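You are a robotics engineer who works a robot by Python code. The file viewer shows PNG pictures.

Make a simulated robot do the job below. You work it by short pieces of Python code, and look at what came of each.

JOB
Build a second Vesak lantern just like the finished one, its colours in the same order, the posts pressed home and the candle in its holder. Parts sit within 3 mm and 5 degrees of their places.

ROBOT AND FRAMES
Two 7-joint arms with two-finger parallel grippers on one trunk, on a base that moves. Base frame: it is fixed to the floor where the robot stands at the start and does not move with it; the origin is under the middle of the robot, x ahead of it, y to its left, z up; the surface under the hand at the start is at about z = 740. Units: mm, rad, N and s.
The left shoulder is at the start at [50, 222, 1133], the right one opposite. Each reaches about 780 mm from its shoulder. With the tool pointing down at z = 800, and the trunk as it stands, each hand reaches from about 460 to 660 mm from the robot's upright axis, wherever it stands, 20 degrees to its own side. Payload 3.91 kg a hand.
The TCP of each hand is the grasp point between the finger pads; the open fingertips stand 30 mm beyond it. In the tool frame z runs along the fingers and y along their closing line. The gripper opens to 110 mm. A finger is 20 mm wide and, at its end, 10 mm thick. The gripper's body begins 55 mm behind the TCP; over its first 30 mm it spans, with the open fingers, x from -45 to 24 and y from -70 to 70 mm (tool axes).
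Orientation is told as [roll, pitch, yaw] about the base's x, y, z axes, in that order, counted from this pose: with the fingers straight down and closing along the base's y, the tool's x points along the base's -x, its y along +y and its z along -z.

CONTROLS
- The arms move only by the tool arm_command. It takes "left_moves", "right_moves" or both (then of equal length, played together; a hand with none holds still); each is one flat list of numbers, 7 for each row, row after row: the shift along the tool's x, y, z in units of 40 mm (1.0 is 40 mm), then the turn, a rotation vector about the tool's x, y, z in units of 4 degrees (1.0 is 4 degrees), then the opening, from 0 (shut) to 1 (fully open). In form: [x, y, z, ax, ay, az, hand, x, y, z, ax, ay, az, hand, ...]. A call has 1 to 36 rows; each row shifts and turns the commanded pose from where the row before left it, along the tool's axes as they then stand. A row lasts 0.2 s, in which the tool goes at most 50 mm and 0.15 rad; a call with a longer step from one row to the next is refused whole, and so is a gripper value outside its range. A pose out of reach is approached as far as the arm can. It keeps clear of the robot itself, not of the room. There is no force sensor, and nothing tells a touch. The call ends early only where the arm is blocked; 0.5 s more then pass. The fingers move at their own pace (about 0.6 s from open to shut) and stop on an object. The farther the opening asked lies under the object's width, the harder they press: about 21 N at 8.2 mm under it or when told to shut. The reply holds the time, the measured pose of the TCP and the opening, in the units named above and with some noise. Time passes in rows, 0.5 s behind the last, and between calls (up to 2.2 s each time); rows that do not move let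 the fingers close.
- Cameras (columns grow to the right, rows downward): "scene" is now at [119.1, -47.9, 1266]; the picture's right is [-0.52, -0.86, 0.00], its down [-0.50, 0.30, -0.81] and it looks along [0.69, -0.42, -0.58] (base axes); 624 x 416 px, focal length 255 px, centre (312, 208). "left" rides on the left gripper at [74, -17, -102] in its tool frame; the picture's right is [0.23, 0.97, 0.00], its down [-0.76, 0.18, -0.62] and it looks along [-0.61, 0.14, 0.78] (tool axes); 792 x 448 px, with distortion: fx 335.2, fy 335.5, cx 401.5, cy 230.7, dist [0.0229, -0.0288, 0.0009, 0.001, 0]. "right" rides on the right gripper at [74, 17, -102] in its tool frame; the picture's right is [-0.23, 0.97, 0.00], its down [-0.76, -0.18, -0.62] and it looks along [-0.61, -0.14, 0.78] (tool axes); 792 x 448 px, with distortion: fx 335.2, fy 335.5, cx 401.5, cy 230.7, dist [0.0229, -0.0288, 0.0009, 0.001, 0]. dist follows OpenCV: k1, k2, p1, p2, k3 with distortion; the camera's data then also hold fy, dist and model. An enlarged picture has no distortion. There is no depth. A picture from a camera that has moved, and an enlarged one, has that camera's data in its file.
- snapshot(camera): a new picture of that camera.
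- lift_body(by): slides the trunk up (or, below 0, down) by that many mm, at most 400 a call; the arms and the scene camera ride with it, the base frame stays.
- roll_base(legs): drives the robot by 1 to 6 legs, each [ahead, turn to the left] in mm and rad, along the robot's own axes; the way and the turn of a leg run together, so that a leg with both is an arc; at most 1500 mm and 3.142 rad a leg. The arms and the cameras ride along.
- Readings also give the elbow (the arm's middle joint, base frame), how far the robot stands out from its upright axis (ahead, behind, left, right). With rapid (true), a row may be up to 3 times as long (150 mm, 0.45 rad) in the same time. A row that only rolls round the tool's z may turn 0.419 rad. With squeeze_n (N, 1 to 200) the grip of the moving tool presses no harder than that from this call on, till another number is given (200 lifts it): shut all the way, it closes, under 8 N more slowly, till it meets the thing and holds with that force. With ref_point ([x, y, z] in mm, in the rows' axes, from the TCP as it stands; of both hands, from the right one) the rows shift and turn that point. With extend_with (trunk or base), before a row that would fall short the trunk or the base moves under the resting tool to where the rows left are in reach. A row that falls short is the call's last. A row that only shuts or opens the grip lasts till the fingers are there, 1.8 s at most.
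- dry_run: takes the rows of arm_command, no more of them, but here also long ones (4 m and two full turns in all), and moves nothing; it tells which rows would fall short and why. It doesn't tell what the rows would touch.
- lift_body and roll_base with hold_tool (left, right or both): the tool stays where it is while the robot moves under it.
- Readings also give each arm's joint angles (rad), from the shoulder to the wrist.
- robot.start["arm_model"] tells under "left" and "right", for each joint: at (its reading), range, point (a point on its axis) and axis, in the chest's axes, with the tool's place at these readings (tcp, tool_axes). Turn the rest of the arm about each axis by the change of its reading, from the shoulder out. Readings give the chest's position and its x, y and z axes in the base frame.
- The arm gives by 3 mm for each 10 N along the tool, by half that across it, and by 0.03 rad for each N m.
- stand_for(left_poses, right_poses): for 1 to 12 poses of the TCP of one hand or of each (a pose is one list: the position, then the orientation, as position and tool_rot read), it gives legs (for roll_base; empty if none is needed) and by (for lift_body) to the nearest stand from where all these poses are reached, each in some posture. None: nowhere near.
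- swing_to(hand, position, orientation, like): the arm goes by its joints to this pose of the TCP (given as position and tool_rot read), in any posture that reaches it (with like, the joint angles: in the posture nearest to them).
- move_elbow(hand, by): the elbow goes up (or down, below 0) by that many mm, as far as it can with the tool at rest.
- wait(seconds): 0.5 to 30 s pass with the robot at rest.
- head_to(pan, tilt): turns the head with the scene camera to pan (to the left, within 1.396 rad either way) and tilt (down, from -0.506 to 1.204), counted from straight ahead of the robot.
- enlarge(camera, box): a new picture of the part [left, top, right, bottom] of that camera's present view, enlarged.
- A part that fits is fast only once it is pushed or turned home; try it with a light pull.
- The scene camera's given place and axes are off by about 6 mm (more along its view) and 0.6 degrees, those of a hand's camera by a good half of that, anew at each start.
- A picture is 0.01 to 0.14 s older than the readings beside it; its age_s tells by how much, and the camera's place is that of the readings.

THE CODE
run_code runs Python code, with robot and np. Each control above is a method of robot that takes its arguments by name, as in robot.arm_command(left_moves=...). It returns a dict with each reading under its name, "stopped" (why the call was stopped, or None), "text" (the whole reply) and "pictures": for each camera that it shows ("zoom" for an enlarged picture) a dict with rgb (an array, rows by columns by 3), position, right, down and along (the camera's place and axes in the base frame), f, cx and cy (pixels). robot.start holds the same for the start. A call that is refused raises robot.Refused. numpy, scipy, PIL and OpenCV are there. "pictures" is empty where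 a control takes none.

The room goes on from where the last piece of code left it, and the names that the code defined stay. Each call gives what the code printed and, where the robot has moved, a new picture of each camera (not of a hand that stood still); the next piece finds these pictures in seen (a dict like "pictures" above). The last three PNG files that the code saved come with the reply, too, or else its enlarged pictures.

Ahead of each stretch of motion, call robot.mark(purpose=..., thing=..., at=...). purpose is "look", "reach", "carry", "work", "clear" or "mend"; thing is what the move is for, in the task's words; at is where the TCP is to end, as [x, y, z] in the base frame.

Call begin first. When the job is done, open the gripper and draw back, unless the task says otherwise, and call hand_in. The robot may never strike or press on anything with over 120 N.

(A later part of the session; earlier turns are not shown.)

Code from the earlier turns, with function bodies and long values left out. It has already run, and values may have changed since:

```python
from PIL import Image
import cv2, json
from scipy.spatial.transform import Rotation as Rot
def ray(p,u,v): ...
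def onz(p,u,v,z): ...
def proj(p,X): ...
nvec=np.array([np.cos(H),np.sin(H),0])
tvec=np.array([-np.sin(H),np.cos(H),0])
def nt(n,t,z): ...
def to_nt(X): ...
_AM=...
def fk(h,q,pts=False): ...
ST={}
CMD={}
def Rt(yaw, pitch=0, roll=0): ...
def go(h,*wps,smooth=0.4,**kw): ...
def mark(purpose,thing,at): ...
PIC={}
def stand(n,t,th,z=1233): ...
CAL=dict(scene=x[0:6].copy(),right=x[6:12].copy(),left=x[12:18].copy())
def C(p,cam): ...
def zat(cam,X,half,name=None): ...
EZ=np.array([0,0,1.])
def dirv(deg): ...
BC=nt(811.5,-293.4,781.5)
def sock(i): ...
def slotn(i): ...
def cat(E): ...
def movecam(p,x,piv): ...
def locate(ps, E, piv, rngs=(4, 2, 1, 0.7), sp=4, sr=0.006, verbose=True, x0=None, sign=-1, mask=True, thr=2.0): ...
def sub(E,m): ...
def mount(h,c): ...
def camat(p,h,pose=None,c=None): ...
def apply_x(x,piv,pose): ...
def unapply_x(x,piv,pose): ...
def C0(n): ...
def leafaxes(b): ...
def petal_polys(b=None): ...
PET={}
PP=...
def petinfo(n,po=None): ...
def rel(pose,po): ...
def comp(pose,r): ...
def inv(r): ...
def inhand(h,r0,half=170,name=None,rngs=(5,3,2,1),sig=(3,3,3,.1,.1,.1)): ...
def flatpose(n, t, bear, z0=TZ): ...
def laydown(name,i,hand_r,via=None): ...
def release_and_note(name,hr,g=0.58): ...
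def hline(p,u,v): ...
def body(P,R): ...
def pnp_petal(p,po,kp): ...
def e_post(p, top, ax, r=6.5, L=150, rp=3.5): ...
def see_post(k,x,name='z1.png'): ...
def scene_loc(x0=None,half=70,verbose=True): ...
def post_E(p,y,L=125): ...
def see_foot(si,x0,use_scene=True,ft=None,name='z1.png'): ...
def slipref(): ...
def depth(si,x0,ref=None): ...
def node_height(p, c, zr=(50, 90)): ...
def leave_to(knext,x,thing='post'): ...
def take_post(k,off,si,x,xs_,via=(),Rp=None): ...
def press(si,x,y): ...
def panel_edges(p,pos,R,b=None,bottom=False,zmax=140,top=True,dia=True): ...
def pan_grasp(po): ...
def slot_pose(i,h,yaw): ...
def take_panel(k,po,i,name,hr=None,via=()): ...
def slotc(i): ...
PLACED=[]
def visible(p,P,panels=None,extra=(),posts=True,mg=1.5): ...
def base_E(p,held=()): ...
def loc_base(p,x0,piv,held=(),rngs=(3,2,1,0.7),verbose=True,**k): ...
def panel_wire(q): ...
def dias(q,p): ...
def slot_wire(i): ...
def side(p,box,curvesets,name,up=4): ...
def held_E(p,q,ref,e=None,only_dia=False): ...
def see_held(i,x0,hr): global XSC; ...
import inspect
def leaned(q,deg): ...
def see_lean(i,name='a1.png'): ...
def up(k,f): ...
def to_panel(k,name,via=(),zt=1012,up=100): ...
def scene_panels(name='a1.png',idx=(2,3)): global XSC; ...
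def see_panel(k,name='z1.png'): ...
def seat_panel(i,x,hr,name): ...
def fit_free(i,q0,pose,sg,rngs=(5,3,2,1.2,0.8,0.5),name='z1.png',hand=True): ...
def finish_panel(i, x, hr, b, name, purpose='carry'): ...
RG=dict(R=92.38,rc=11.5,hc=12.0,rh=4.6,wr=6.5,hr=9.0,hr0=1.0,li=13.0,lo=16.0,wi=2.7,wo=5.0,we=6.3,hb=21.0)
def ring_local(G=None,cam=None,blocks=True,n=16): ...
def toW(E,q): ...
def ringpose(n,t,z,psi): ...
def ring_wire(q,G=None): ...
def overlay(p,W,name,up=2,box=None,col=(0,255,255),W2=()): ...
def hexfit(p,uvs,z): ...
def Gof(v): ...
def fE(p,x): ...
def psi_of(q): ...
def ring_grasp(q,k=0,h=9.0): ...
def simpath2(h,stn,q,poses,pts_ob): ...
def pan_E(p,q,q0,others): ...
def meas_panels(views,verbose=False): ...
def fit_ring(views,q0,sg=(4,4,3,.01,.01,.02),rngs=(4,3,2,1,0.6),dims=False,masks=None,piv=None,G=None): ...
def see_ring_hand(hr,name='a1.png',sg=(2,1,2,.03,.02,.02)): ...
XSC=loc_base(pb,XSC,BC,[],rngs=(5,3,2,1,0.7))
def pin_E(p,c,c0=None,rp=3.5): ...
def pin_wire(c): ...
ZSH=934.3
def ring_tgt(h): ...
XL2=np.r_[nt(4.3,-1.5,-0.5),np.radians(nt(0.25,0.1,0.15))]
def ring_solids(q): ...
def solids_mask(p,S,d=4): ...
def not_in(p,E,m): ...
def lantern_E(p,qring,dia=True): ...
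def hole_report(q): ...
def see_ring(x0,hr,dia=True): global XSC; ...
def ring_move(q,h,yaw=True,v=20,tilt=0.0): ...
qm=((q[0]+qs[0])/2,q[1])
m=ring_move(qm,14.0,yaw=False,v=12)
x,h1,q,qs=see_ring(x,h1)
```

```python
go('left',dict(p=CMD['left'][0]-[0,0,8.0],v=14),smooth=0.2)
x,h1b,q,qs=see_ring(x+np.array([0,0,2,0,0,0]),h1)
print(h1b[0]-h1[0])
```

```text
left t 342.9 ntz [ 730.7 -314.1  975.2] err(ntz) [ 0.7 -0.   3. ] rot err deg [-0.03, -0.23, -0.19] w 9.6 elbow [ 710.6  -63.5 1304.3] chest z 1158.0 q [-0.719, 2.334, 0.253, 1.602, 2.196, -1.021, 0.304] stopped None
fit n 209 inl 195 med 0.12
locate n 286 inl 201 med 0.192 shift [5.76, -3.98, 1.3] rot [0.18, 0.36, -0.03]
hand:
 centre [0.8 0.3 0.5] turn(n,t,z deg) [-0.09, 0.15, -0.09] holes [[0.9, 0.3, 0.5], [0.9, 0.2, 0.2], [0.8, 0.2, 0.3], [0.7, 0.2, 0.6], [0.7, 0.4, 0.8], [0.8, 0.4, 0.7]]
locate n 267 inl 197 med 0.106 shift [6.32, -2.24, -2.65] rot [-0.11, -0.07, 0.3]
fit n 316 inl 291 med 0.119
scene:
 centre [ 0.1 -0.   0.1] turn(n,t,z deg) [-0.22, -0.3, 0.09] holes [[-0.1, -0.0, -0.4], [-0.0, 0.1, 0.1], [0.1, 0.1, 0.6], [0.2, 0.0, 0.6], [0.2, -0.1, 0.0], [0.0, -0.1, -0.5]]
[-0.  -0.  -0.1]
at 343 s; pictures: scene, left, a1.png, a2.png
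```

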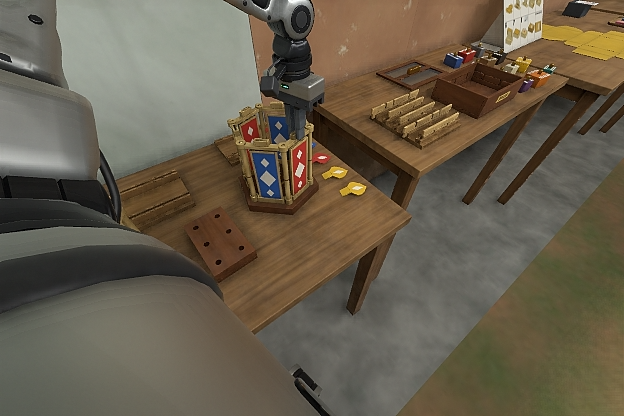

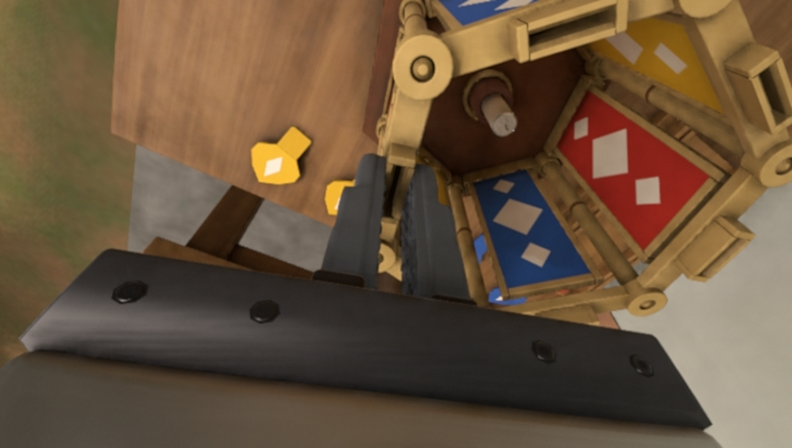

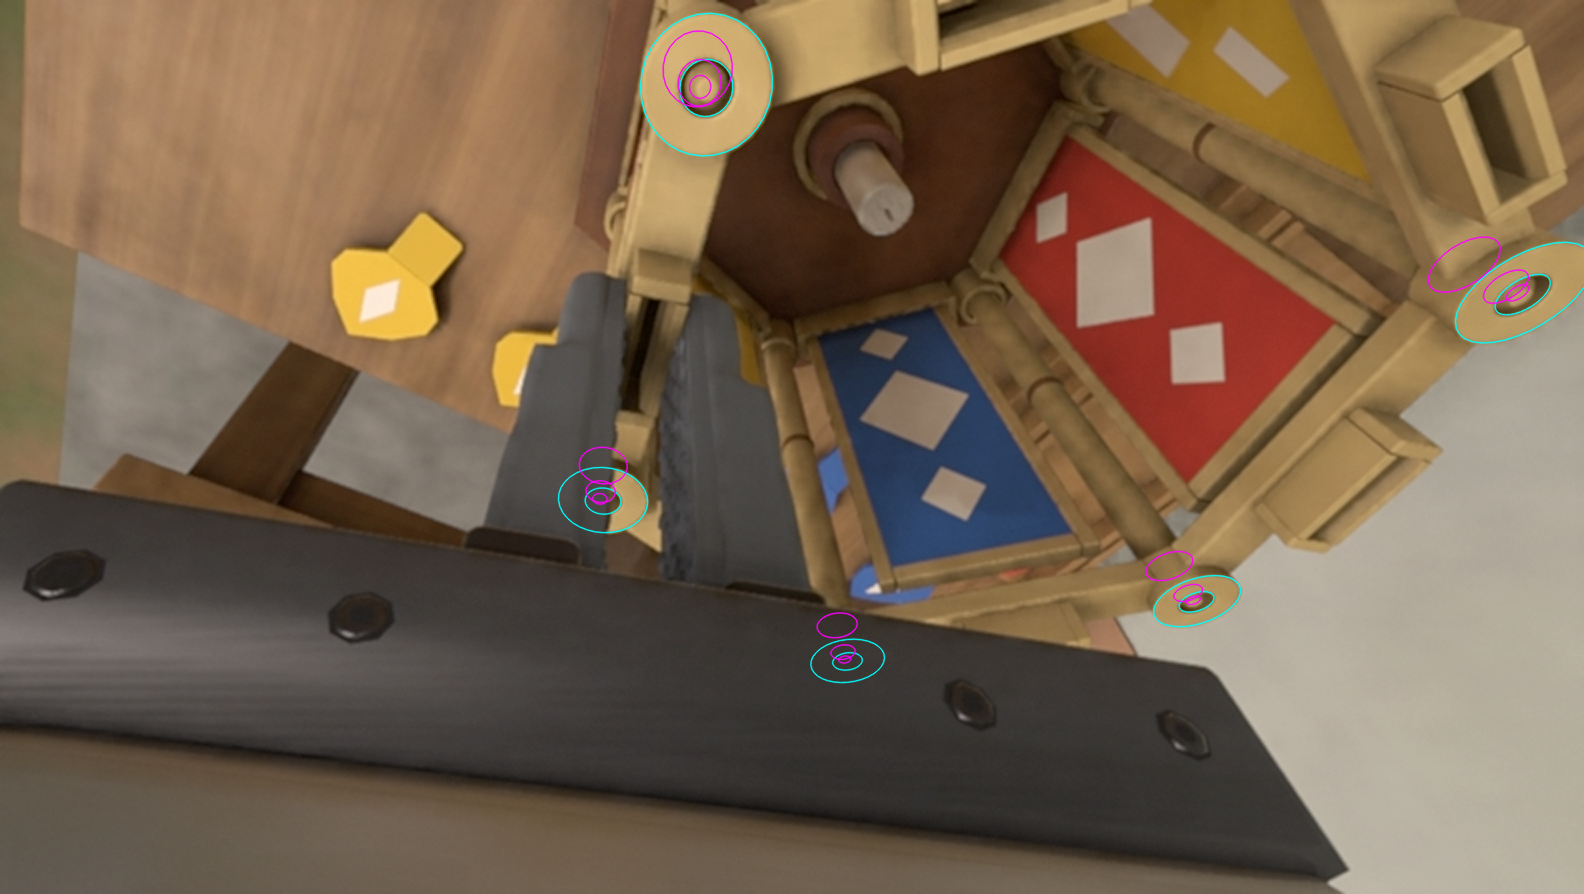

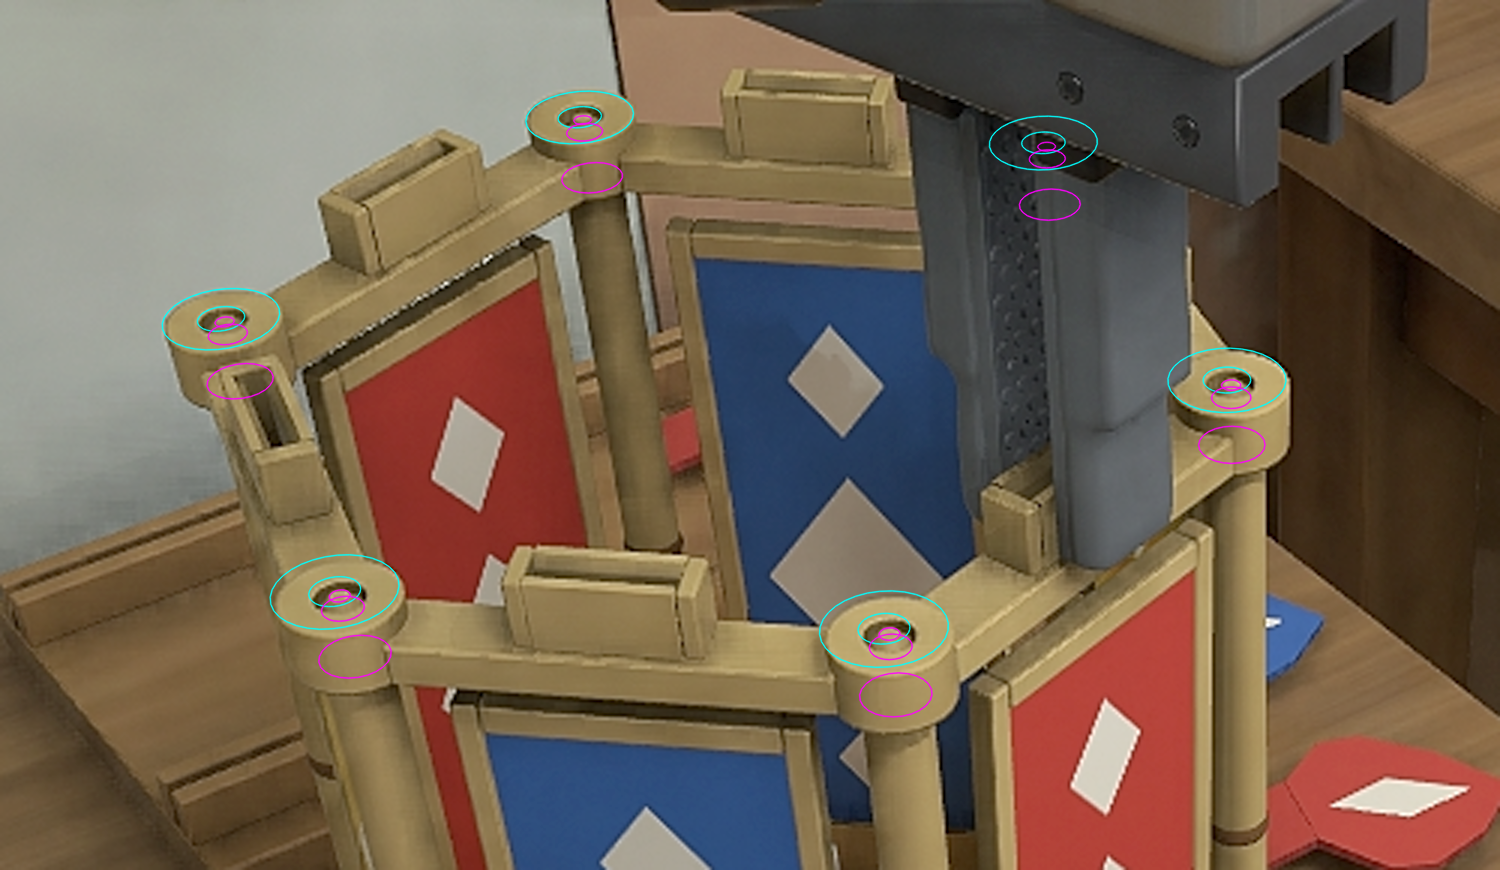

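```python
p0=CMD['left'][0]
mark('clear','top ring',p0+[0,0,80])
go('left',dict(p=p0+[0,0,2.5],T=0.2),dict(g=0.27,T=0.2),smooth=0)
print(PP)
for k,v in PET.items(): print(k,to_nt(v[0]),np.round(np.array([to_nt(c*100) for c in v[1].T])/100,3).tolist())
```

```text
left t 343.6 ntz [ 731.6 -314.1  972.9] err(ntz) [ 1.6 -0.  -1.8] rot err deg [-0.03, -0.23, -0.19] w 29.8 elbow [ 710.6  -63.5 1304.3] chest z 1157.8 q [-0.719, 2.334, 0.253, 1.604, 2.194, -1.018, 0.307] stopped None
{'a0': 11.8, 'a1': np.float64(26.037529789516793), 'v1': np.float64(14.330229753349045), 'a2': np.float64(26.974454248842736), 'v2': np.float64(26.19948419326181), 'a3': np.float64(16.9934446235256), 'v3': np.float64(43.04579029223412), 'v4': np.float64(58.18579126854043), 'd0': np.float64(7.953585711338742), 'd1': np.float64(46.442278781869156), 'dv': np.float64(26.207597721934594), 'dw': np.float64(8.108154176377116), 'Ls': np.float64(25.5445738954535), 'sw': 11.8, 'bend': 0.425, 'th': 2.5}
py2 [ 676.2 -447.8  748.8] [[-0.965, 0.262, -0.015], [-0.062, -0.281, -0.958], [-0.255, -0.923, 0.287]]
py1 [ 761.8 -448.4  748.1] [[-0.965, 0.261, -0.017], [-0.059, -0.283, -0.957], [-0.255, -0.923, 0.289]]
pr1 [ 846.9 -448.4  748.4] [[-0.966, 0.26, -0.003], [-0.072, -0.276, -0.959], [-0.25, -0.925, 0.285]]
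pr2 [1061.5 -408.9  762. ] [[-0.892, 0.452, -0.0], [-0.156, -0.309, -0.938], [-0.424, -0.837, 0.347]]
pb1 [ 931.2 -451.6  747.8] [[-0.966, 0.258, -0.006], [-0.067, -0.272, -0.96], [-0.249, -0.927, 0.28]]
pb2 [1032.8 -478.2  755.8] [[-0.986, 0.153, 0.063], [-0.07, -0.04, -0.997], [-0.15, -0.987, 0.05]]
at 344 s; pictures: scene, left
```

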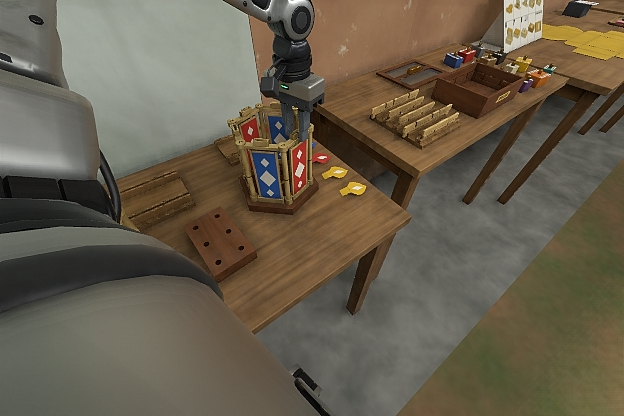

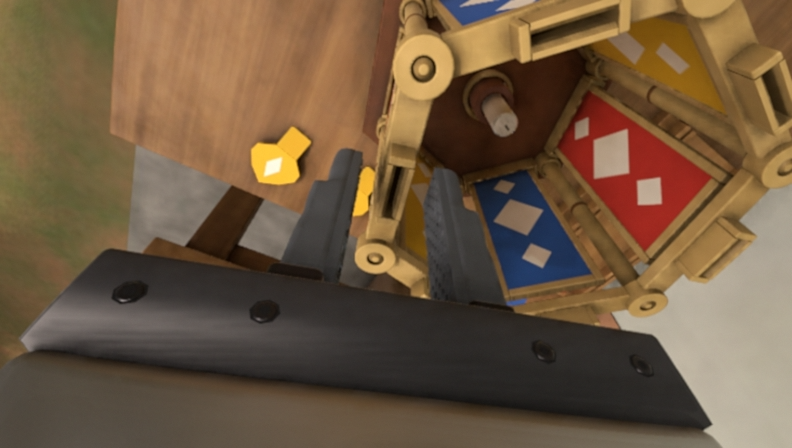

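```python
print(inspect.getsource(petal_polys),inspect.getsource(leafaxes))
for k in PET: petinfo(k)
Image.fromarray(np.vstack([np.hstack([up('l26',1.1),up('l25',1.1)]),np.hstack([up('l21',1.1),up('l20',1.1)])])).save('a1.png')
ps=movecam(C(zat('scene',nt(900,-560,760),130),'scene'),XSC,BC);PIC['s37']=ps
overlay(ps,[],'a2.png',2.5);
```

```text
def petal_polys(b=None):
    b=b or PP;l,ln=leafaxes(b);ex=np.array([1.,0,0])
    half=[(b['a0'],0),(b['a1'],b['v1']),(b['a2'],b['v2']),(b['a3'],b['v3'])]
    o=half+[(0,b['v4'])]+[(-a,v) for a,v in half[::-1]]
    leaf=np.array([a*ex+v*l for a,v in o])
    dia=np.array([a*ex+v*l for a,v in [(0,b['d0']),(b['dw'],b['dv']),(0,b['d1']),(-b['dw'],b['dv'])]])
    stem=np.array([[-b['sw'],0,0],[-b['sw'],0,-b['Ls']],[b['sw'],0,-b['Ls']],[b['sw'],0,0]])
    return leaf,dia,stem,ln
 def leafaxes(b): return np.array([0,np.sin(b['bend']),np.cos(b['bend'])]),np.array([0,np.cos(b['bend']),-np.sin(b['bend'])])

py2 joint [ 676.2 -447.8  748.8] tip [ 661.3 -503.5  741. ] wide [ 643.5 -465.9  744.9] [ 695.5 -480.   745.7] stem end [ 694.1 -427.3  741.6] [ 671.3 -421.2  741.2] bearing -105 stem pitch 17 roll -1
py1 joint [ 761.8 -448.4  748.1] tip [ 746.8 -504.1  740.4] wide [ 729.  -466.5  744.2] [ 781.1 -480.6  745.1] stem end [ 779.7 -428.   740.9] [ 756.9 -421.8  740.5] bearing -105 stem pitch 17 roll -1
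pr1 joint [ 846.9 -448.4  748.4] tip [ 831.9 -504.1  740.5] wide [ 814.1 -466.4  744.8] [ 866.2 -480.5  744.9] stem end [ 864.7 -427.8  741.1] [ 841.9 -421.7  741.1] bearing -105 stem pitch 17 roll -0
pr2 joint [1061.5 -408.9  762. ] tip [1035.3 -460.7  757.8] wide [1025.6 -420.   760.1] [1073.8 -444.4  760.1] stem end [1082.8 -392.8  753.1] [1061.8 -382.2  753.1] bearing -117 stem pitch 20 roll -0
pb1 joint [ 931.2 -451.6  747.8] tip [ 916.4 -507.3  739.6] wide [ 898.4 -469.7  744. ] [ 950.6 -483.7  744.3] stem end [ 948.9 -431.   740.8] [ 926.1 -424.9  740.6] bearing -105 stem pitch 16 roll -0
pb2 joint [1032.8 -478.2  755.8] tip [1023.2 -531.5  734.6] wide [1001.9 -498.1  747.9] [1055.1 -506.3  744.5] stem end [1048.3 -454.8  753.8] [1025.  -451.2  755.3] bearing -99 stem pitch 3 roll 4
at 344 s; pictures: a1.png, a2.png
```

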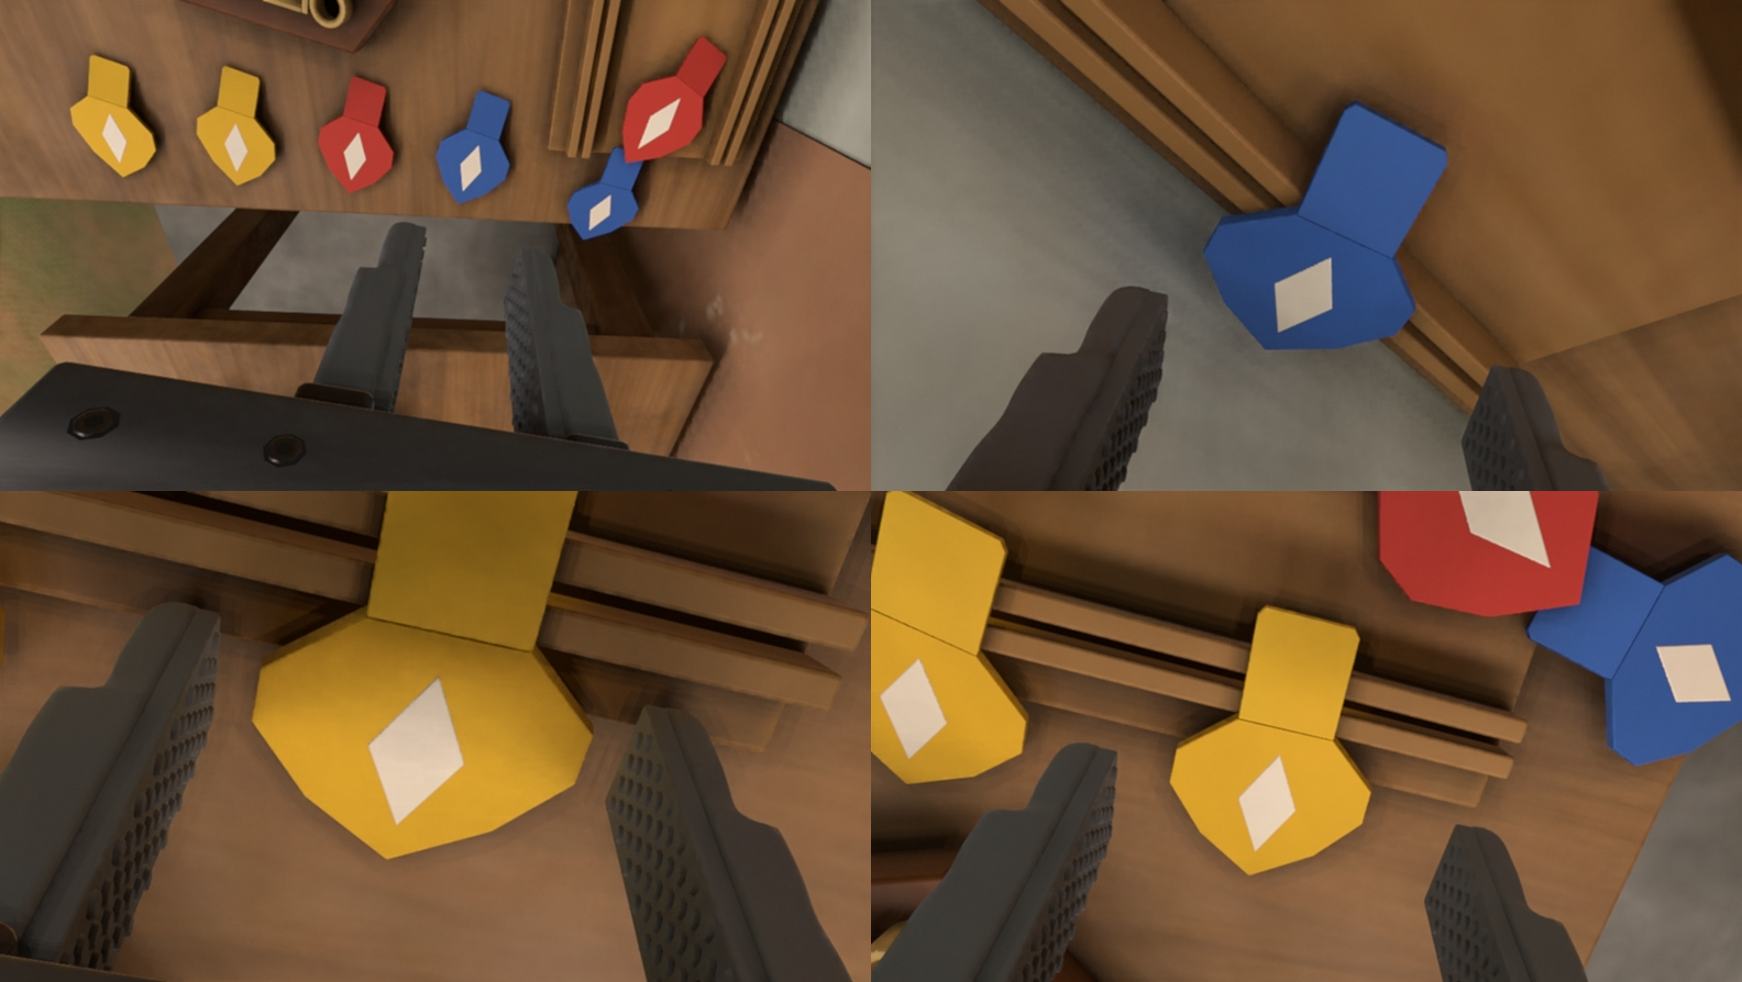

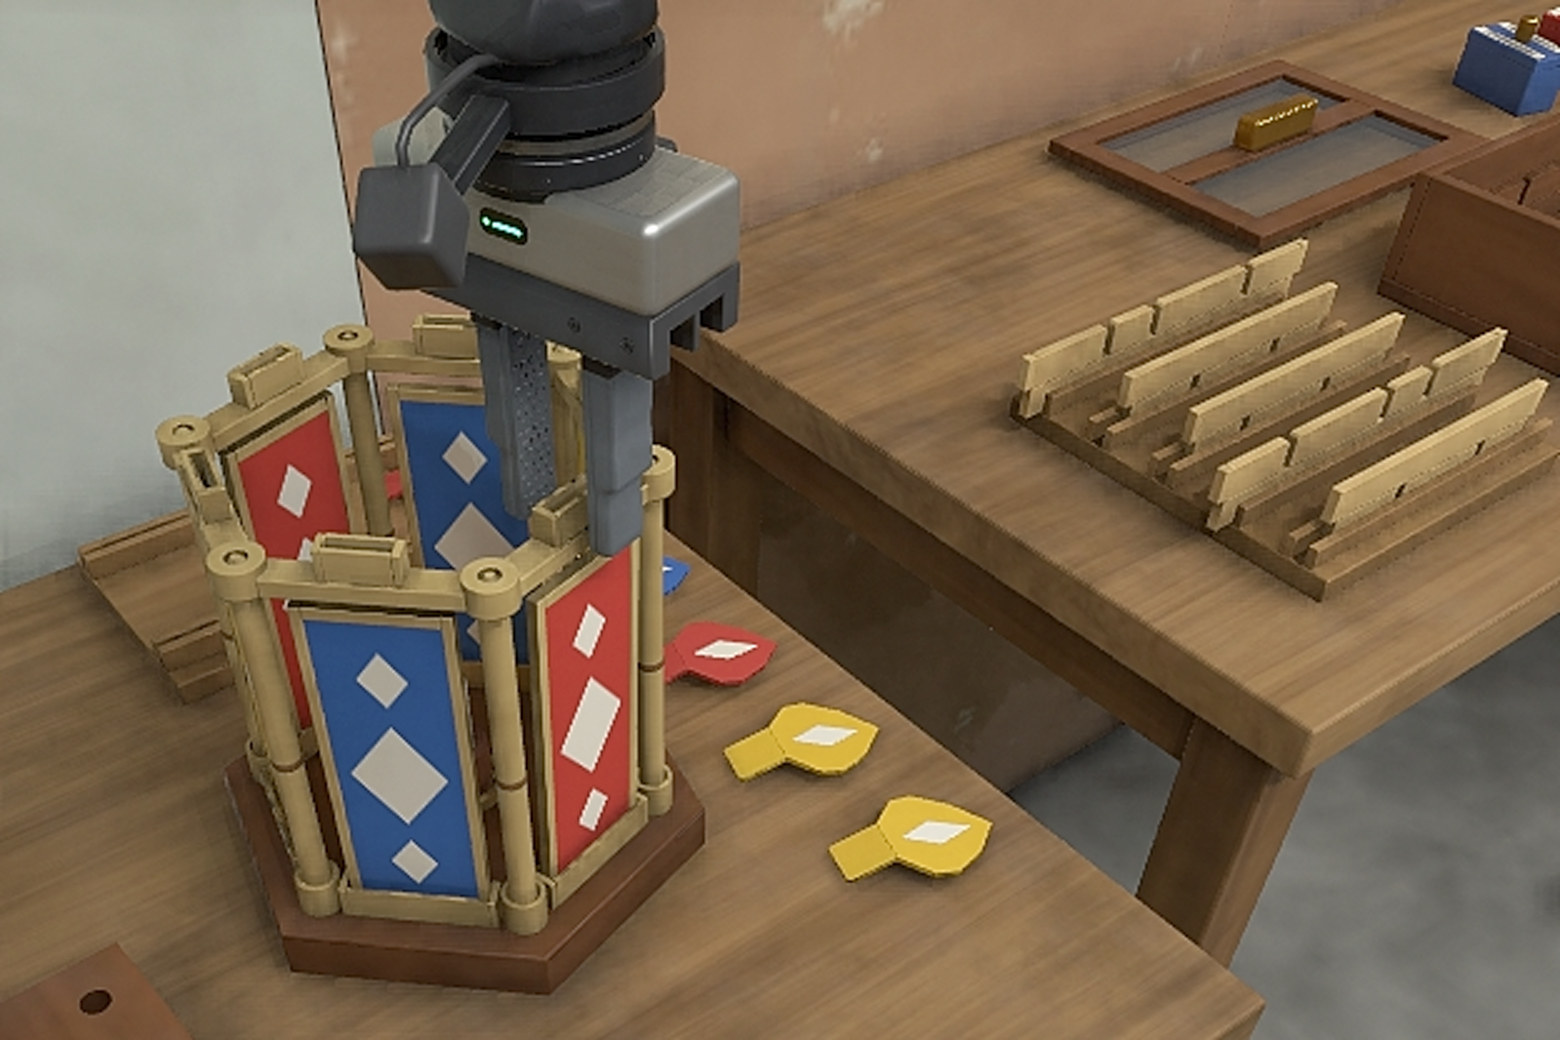

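```python
p26=C(PIC['l26'],'left')
def tri2(obs):
    A=np.zeros((3,3));b=np.zeros(3);Ls=[]
    for p,u,v in obs:
        o,d=ray(p,u,v);d=d/np.linalg.norm(d);M=np.eye(3)-np.outer(d,d);A+=M;b+=M@o;Ls.append((o,M))
    X=np.linalg.solve(A,b);return X,[round(float(np.linalg.norm(M@(X-o))),1) for o,M in Ls]
X,e=tri2([(p26,42/1.1,333/1.1),(PIC['s37'],1311/2.5,733/2.5)]);print(to_nt(X),e)
print(to_nt(onz(p26,713/1.1,362/1.1,X[2])),to_nt(onz(PIC['s37'],700/2.5,338/2.5,X[2])))
for uv in [(1320,583),(1010,398),(1050,145),(1260,235)]: print(to_nt(onz(PIC['s37'],uv[0]/2.5,uv[1]/2.5,X[2]+10)))
```

```text
[ 582.2 -613.2  800.6] [1.7, 1.7]
[1135.8 -601.4  800.6] [1041.7 -600.   800.6]
[ 648.9 -697.4  810.6]
[ 867.5 -693.5  810.6]
[1108.9 -960.   810.6]
[ 924.6 -971.7  810.6]
at 344 s; pictures: none, as the robot has not moved
```

```python
def boxpts(lo,hi): return np.array([[x_,y_,z_] for x_ in(lo[0],hi[0]) for y_ in(lo[1],hi[1]) for z_ in(lo[2],hi[2])],float)
def boxwire(P): return [P[[0,1,3,2]],P[[4,5,7,6]],P[[0,1,5,4]],P[[2,3,7,6]]]
tC,AC=mount('left',CAL['left']);print(tC,AC.round(2))
CAMB=boxpts((-17,-17,-32),(17,17,0))@AC.T+tC
BODY=boxpts((-45,-68,-112),(24,68,-55))
th=np.linspace(0,2*np.pi,24,endpoint=False)
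qq=np.array(ST['left_joint angles']);pp,RR,Pj,Aj=fk('left',qq,True);wr_=RR.T@(Pj[5]-pp);print('wrist in tool',wr_,RR.T@(Pj[6]-pp))
cyl=[np.c_[wr_[0]+r_*np.cos(th),wr_[1]+r_*np.sin(th),0*th+z_] for r_,z_ in((36,-112),(44,-135),(44,-160))]
pose=apply_x(x,BC,CMD['left'])
ps=movecam(C(zat('scene',pose[0]+[0,0,110],110),'scene'),XSC,BC)
W=[w@pose[1].T+pose[0] for w in boxwire(CAMB)+boxwire(BODY)+cyl]
overlay(ps,W,'a1.png',2.5);
```

```text
[  73.2  -13.7 -100. ] [[ 0.2 -0.8 -0.6]
 [ 1.   0.2  0.1]
 [ 0.  -0.6  0.8]]
wrist in tool [   0.    0. -190.] [   0.    0. -135.]
at 344 s; pictures: a1.png
```

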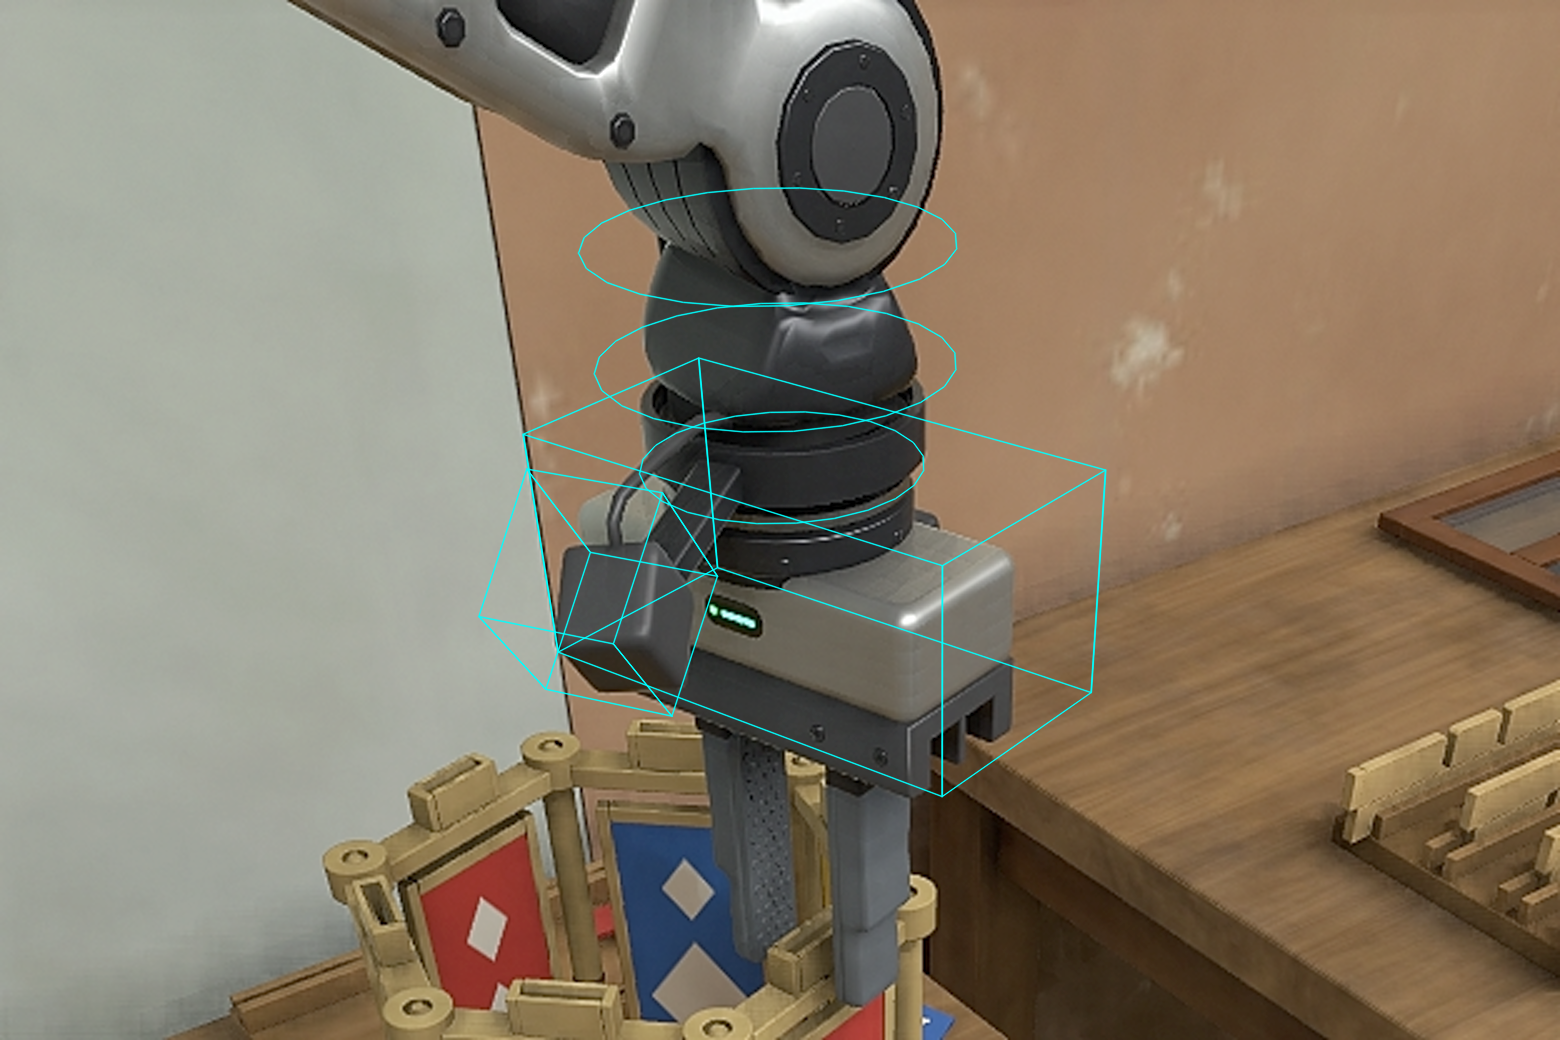

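```python
from scipy.spatial import cKDTree
def boxgrid(lo,hi,st=8):
    ax=[np.linspace(l,h,max(2,int(np.ceil((h-l)/st))+1)) for l,h in zip(lo,hi)]
    G=np.stack(np.meshgrid(*ax,indexing='ij'),-1).reshape(-1,3)
    return G[((G==np.array(lo))|(G==np.array(hi))).any(1)]
def hand_pts(w):
    P=[boxgrid((-26,-62,-102),(24,62,-55)),boxgrid((-45,-20,-102),(-24,20,-55)),boxgrid((-14,-14,-26),(14,14,0))@AC.T+tC]
    for z_ in np.arange(-165,-100,8): P.append(np.c_[37*np.cos(th),37*np.sin(th),0*th+z_])
    sph=np.random.RandomState(0).randn(300,3);P.append(sph/np.linalg.norm(sph,axis=1)[:,None]*50+[0,0,-190])
    F=[]
    for s in (1,-1): F+=[boxgrid((-10,w/2,8),(10,w/2+10,30),4)*[1,s,1],boxgrid((-14,w/2,-55),(14,w/2+16,8),5)*[1,s,1]]
    return np.vstack(P),np.vstack(F)
def petal_slot(i,h=0.0):
    Y=dirv(slotn(i));return np.r_[BC[:2],ZSH+RG['hr']+PP['Ls']+h]+80*Y,np.array([np.cross(Y,EZ),Y,EZ]).T
def petal_pts(po):
    leaf,dia,stem,ln=petal_polys();P=[]
    for poly in (leaf,stem):
        c=poly.mean(0)
        for a,b in zip(poly,np.roll(poly,-1,0)):
            for f in (1,.66,.33): P.append(c+f*(np.linspace(a,b,7)-c))
    return np.vstack(P)@po[1].T+po[0]
def grip_in_petal(rho,s,vc=26.0,d=4.5):
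    l,ln=leafaxes(PP);r=np.radians(rho);z=ln*np.cos(r)-l*np.sin(r);xt=l*np.cos(r)+ln*np.sin(r);xx=s*xt
    return vc*l+d*ln-10*xt-30*z,np.array([xx,np.cross(z,xx),z]).T
def room_clear(P):
    Q=np.c_[P@nvec,P@tvec,P[:,2]]
    nb=np.linalg.norm(np.c_[np.clip(580-Q[:,0],0,None),np.clip(Q[:,1]+600,0,None),np.clip(Q[:,2]-801,0,None)],axis=1).min()
    return nb,(1160-Q[:,0]).min()
RINGP=np.vstack([s for s in ring_solids(ring_tgt(0))]+[np.linspace(np.r_[sock(i)[:2],942],np.r_[sock(i+1)[:2],942],12) for i in range(6)])
def leafpitch(po): return np.degrees(np.arcsin((po[1]@leafaxes(PP)[0])[2]))
HP,FP=hand_pts(64)
for k,opts in (('pr2',[(40,-1),(35,1)]),('pb2',[(22,1),(27,1),(30,-1),(36,-1),(40,-1)]),('pb1',[(40,-1),(45,-1),(25,1),(30,1)])):
    for L,s in opts:
        rho=L+leafpitch(PET[k]);g=grip_in_petal(rho,s);P,R=comp(PET[k],g);c=room_clear(HP@R.T+P)
        P2,R2=comp(petal_slot(0),g);Hw=HP@R2.T+P2;Fw=FP@R2.T+P2
        cl=[(round(cKDTree(Hw).query(petal_pts(petal_slot(j)))[0].min()),round(cKDTree(Fw).query(petal_pts(petal_slot(j)))[0].min())) for j in range(1,6)]
        print(k,'L',L,'s',s,'rho %.0f theta %.0f'%(rho,65.6-rho),'pick: next table %.0f wall %.0f'%c,'| place: ring %.0f/%.0f'%(cKDTree(Hw).query(RINGP)[0].min(),cKDTree(Fw).query(RINGP)[0].min()),'petals(body,finger)',cl)
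```

```text
pr2 L 40 s -1 rho 36 theta 30 pick: next table 68 wall 68 | place: ring 91/29 petals(body,finger) [(46, 19), (65, 88), (48, 137), (76, 88), (46, 19)]
pr2 L 35 s 1 rho 31 theta 35 pick: next table 27 wall 63 | place: ring 84/28 petals(body,finger) [(45, 18), (67, 84), (91, 129), (67, 84), (45, 18)]
pb2 L 22 s 1 rho 1 theta 65 pick: next table 24 wall 64 | place: ring 44/22 petals(body,finger) [(33, 13), (25, 53), (8, 96), (25, 53), (33, 13)]
pb2 L 27 s 1 rho 6 theta 60 pick: next table 14 wall 66 | place: ring 50/23 petals(body,finger) [(36, 14), (30, 57), (22, 100), (30, 57), (36, 14)]
pb2 L 30 s -1 rho 9 theta 57 pick: next table 19 wall 67 | place: ring 18/23 petals(body,finger) [(38, 14), (30, 60), (1, 103), (35, 60), (38, 14)]
pb2 L 36 s -1 rho 15 theta 51 pick: next table 8 wall 68 | place: ring 36/25 petals(body,finger) [(41, 14), (33, 65), (5, 109), (44, 65), (41, 14)]
pb2 L 40 s -1 rho 19 theta 47 pick: next table 1 wall 69 | place: ring 48/25 petals(body,finger) [(42, 15), (37, 70), (10, 113), (51, 70), (42, 15)]
pb1 L 40 s -1 rho 32 theta 34 pick: next table 20 wall 183 | place: ring 85/28 petals(body,finger) [(45, 18), (58, 84), (36, 131), (70, 84), (45, 18)]
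pb1 L 45 s -1 rho 37 theta 29 pick: next table 9 wall 185 | place: ring 93/29 petals(body,finger) [(47, 19), (67, 89), (50, 138), (77, 89), (47, 19)]
pb1 L 25 s 1 rho 17 theta 49 pick: next table 17 wall 177 | place: ring 66/25 petals(body,finger) [(42, 15), (47, 68), (60, 111), (47, 68), (42, 15)]
pb1 L 30 s 1 rho 22 theta 44 pick: next table 5 wall 179 | place: ring 72/26 petals(body,finger) [(43, 16), (55, 73), (73, 118), (55, 73), (43, 16)]
at 344 s; pictures: none, as the robot has not moved
```

```python
lo_=_AM['left']['rng'][:,0];hi_=_AM['left']['rng'][:,1]
def ik2(p,R,q0,it=25,gain=0.15):
    q=np.array(q0,float)
    for k in range(it):
        pp,RR,P,A=fk('left',q,True);e=np.r_[p-pp,300*Rot.from_matrix(R@RR.T).as_rotvec()]
        J=np.vstack([np.cross(A,pp-P).T,300*A.T]);Ji=J.T@np.linalg.inv(J@J.T+25*np.eye(6))
        gq=np.clip(lo_+0.3-q,0,None)-np.clip(q-hi_+0.3,0,None)
        dq=Ji@e+((np.eye(7)-Ji@J)@gq*gain if k<6 else 0)
        s=np.abs(dq).max()
        if s>0.3:dq*=0.3/s
        q=np.clip(q+dq,lo_+.02,hi_-.02)
        if k>=6 and np.linalg.norm(e)<0.1:break
    return q,np.linalg.norm(e)
def yaw_of(R):
    y=R[:,1];return (np.degrees(np.arctan2(y@tvec,y@nvec))-90+180)%360-180
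def pitch_of(R): return np.degrees(np.arcsin(R[:,2]@dirv(yaw_of(R))))
def seq_poses(k,i,L,s,turn=None,hc=90):
    rho=L+leafpitch(PET[k]);g=grip_in_petal(rho,s);Pa,Ra=comp(PET[k],g);Pb,Rb=comp(petal_slot(i),g)
    ya,yb=yaw_of(Ra),yaw_of(Rb);dy=(yb-ya+180)%360-180
    if turn is not None and np.sign(dy)!=turn: dy+=360*turn
    pa,pb_=pitch_of(Ra),pitch_of(Rb);out=[(Pa,Ra),(Pa+[0,0,50],Ra)]
    top=Pb[2]+hc;mid=np.r_[Pa[:2]*0.75+0.25*np.r_[BC[:2]+nt(0,-200,0)[:2]],top]
    for f in np.linspace(0,1,13)[1:]:
        P=(Pa+[0,0,50])+(mid-Pa-[0,0,50])*f/0.55 if f<0.55 else mid+(Pb+[0,0,hc]-mid)*(f-0.55)/0.45
        out.append((P,Rt(ya+dy*f,pa+(pb_-pa)*f)))
    out+=[(Pb+[0,0,hc/2],Rb),(Pb,Rb)];return out
def run_seq(stn,plan_,q,verbose=True):
    c,Rc=stn;placed=[];worst=0;last=None
    for k,i,L,s,turn in plan_:
        S=seq_poses(k,i,L,s,turn);ob=cKDTree(np.vstack([RINGP]+[petal_pts(petal_slot(j)) for j in placed]))
        if last is None:
            for sd in ([-.3,2.1,-.3,1.,2.2,-1,0],):
                q=np.array(sd);q[6]=np.radians(yaw_of(S[0][1])+30);q,e=ik2(Rc.T@(S[8][0]-c),Rc.T@S[1][1],q,80)
            back=S[1:2]
        else:
            back=seq_poses(k,last[1],L,last[3],last[4])[::-1] if s==last[3] else None
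            if back is None:
                A0=seq_poses(*last)[-3];ya,yb=yaw_of(A0[1]),yaw_of(S[1][1]);dy=(yb-ya+180)%360-180
                if abs(q[6]+np.radians(dy))>2.9: dy-=360*np.sign(dy)
                back=[(A0[0]+(S[7][0]-A0[0])*f,Rt(ya+dy*f,pitch_of(A0[1])*(1-f)+pitch_of(S[1][1])*f)) for f in np.linspace(0,1,14)]+[S[1]]
        em=0;cl=1e9;mg=9;rec=[]
        for j,(P,R) in enumerate(back+S):
            q,e=ik2(Rc.T@(P-c),Rc.T@R,q);em=max(em,e);_,_,Pj,_=fk('left',q,True);Pj=Pj@Rc.T+c
            cl=min(cl,ob.query(np.vstack([np.linspace(Pj[1],Pj[3],10),np.linspace(Pj[3],Pj[5],10)]))[0].min());mg=min(mg,np.minimum(q-lo_,hi_-q).min())
            if j in(len(back),len(back)+len(S)-1): rec.append((np.round(q,1).tolist(),to_nt(Pj[3]).round().tolist()))
        if verbose:print(' ',k,i,'err %.0f clear %.0f margin %.2f'%(em,cl,mg),rec)
        placed.append(i);last=(k,i,L,s,turn)
plan_=[('pr2',1,38,-1,None),('pb2',5,22,1,None),('pb1',2,37,-1,None),('pr1',4,37,-1,None),('py1',0,37,-1,1),('py2',3,37,-1,None)]
for t_,z_ in ((-413,1160),(-480,1160)):
    print(t_,z_);run_seq(stand(289,t_,-84,z_),plan_,None)
```

```text
-413 1160
  pr2 1 err 500 clear 130 margin 0.02 [([-0.2, 1.5, -0.6, 1.0, 1.3, -1.1, -0.9], [809.0, -416.0, 1117.0]), ([0.2, 2.5, -2.0, 2.2, 2.6, 0.1, 0.4], [690.0, -362.0, 1389.0])]
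  pb2 5 err 353 clear 111 margin 0.02 [([0.2, 1.2, -0.3, 0.6, 1.2, -1.4, 2.1], [795.0, -446.0, 1056.0]), ([0.5, 2.3, -1.8, 1.8, 2.1, -1.6, -0.2], [743.0, -328.0, 1317.0])]
  pb1 2 err 167 clear 39 margin 0.02 [([0.3, 1.5, -1.1, 1.4, 1.4, -1.3, -0.4], [812.0, -423.0, 1139.0]), ([2.7, 2.5, -1.0, 2.2, 1.1, -2.0, -0.4], [683.0, -305.0, 954.0])]
  pr1 4 err 166 clear 38 margin 0.02 [([1.1, 1.6, -2.0, 1.7, 1.3, -1.3, -0.1], [812.0, -413.0, 1148.0]), ([1.4, 2.5, -1.6, 1.9, 2.2, -1.8, -2.3], [674.0, -191.0, 1205.0])]
  py1 0 err 191 clear 96 margin 0.02 [([0.9, 1.5, -1.9, 2.0, 1.2, -1.4, 0.2], [812.0, -426.0, 1139.0]), ([1.5, 2.5, -1.6, 2.3, 1.1, -1.9, 2.1], [673.0, -187.0, 1166.0])]
  py2 3 err 189 clear 44 margin 0.02 [([1.2, 1.4, -2.2, 2.2, 1.2, -1.4, 0.6], [809.0, -476.0, 1122.0]), ([2.3, 2.5, -1.2, 2.0, 1.8, -2.0, -1.0], [678.0, -240.0, 1009.0])]
-480 1160
  pr2 1 err 315 clear 149 margin 0.02 [([0.0, 1.6, -1.2, 1.0, 1.6, -0.9, -0.9], [812.0, -482.0, 1152.0]), ([0.5, 2.5, -2.1, 2.1, 2.8, -0.0, -0.1], [683.0, -375.0, 1369.0])]
  pb2 5 err 315 clear 111 margin 0.02 [([-0.4, 1.4, -0.3, 0.7, 1.6, -1.2, 2.1], [805.0, -472.0, 1097.0]), ([0.5, 2.3, -2.0, 1.7, 2.1, -1.5, -0.3], [736.0, -379.0, 1315.0])]
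  pb1 2 err 176 clear 59 margin 0.02 [([0.6, 1.7, -1.6, 1.5, 1.4, -1.1, -0.4], [811.0, -469.0, 1168.0]), ([2.6, 2.5, -0.9, 2.0, 1.2, -2.0, -0.6], [680.0, -353.0, 964.0])]
  pr1 4 err 188 clear 59 margin 0.02 [([1.4, 1.8, -2.3, 1.8, 1.2, -1.3, -0.1], [802.0, -425.0, 1157.0]), ([0.6, 2.5, -2.1, 1.8, 2.7, -1.4, -3.0], [680.0, -338.0, 1343.0])]
  py1 0 err 317 clear 97 margin 0.02 [([1.4, 1.7, -2.5, 2.1, 1.0, -1.3, 0.2], [805.0, -438.0, 1151.0]), ([1.9, 2.5, -1.4, 2.3, 0.8, -2.0, 1.7], [674.0, -263.0, 1092.0])]
  py2 3 err 320 clear 43 margin 0.02 [([1.2, 1.5, -2.4, 2.3, 1.0, -1.3, 0.6], [812.0, -504.0, 1133.0]), ([2.2, 2.5, -1.1, 1.9, 1.9, -2.0, -1.2], [676.0, -294.0, 1026.0])]
at 344 s; pictures: none, as the robot has not moved
```

```python
pp,RR,Pj,Aj=fk('left',np.zeros(7),True);print(Pj.round(1).tolist(),Aj.round(3).tolist(),pp.round(1),RR.round(2).tolist())
```

```text
[[50.0, 157.8, 0.0], [50.0, 222.2, 0.0], [50.0, 222.3, -89.3], [70.1, 222.3, -297.6], [50.0, 222.2, -389.7], [50.1, 222.2, -585.5], [50.1, 222.2, -640.5]] [[0.0, -1.0, 0.0], [1.0, 0.0, 0.0], [-0.0, 0.0, 1.0], [0.0, -1.0, 0.0], [-0.0, 0.0, 1.0], [0.0, -1.0, 0.0], [-0.0, 0.0, 1.0]] [  50.2  222.1 -775.5] [[-1.0, -0.0, 0.0], [-0.0, 1.0, -0.0], [-0.0, -0.0, -1.0]]
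at 344 s; pictures: none, as the robot has not moved
```

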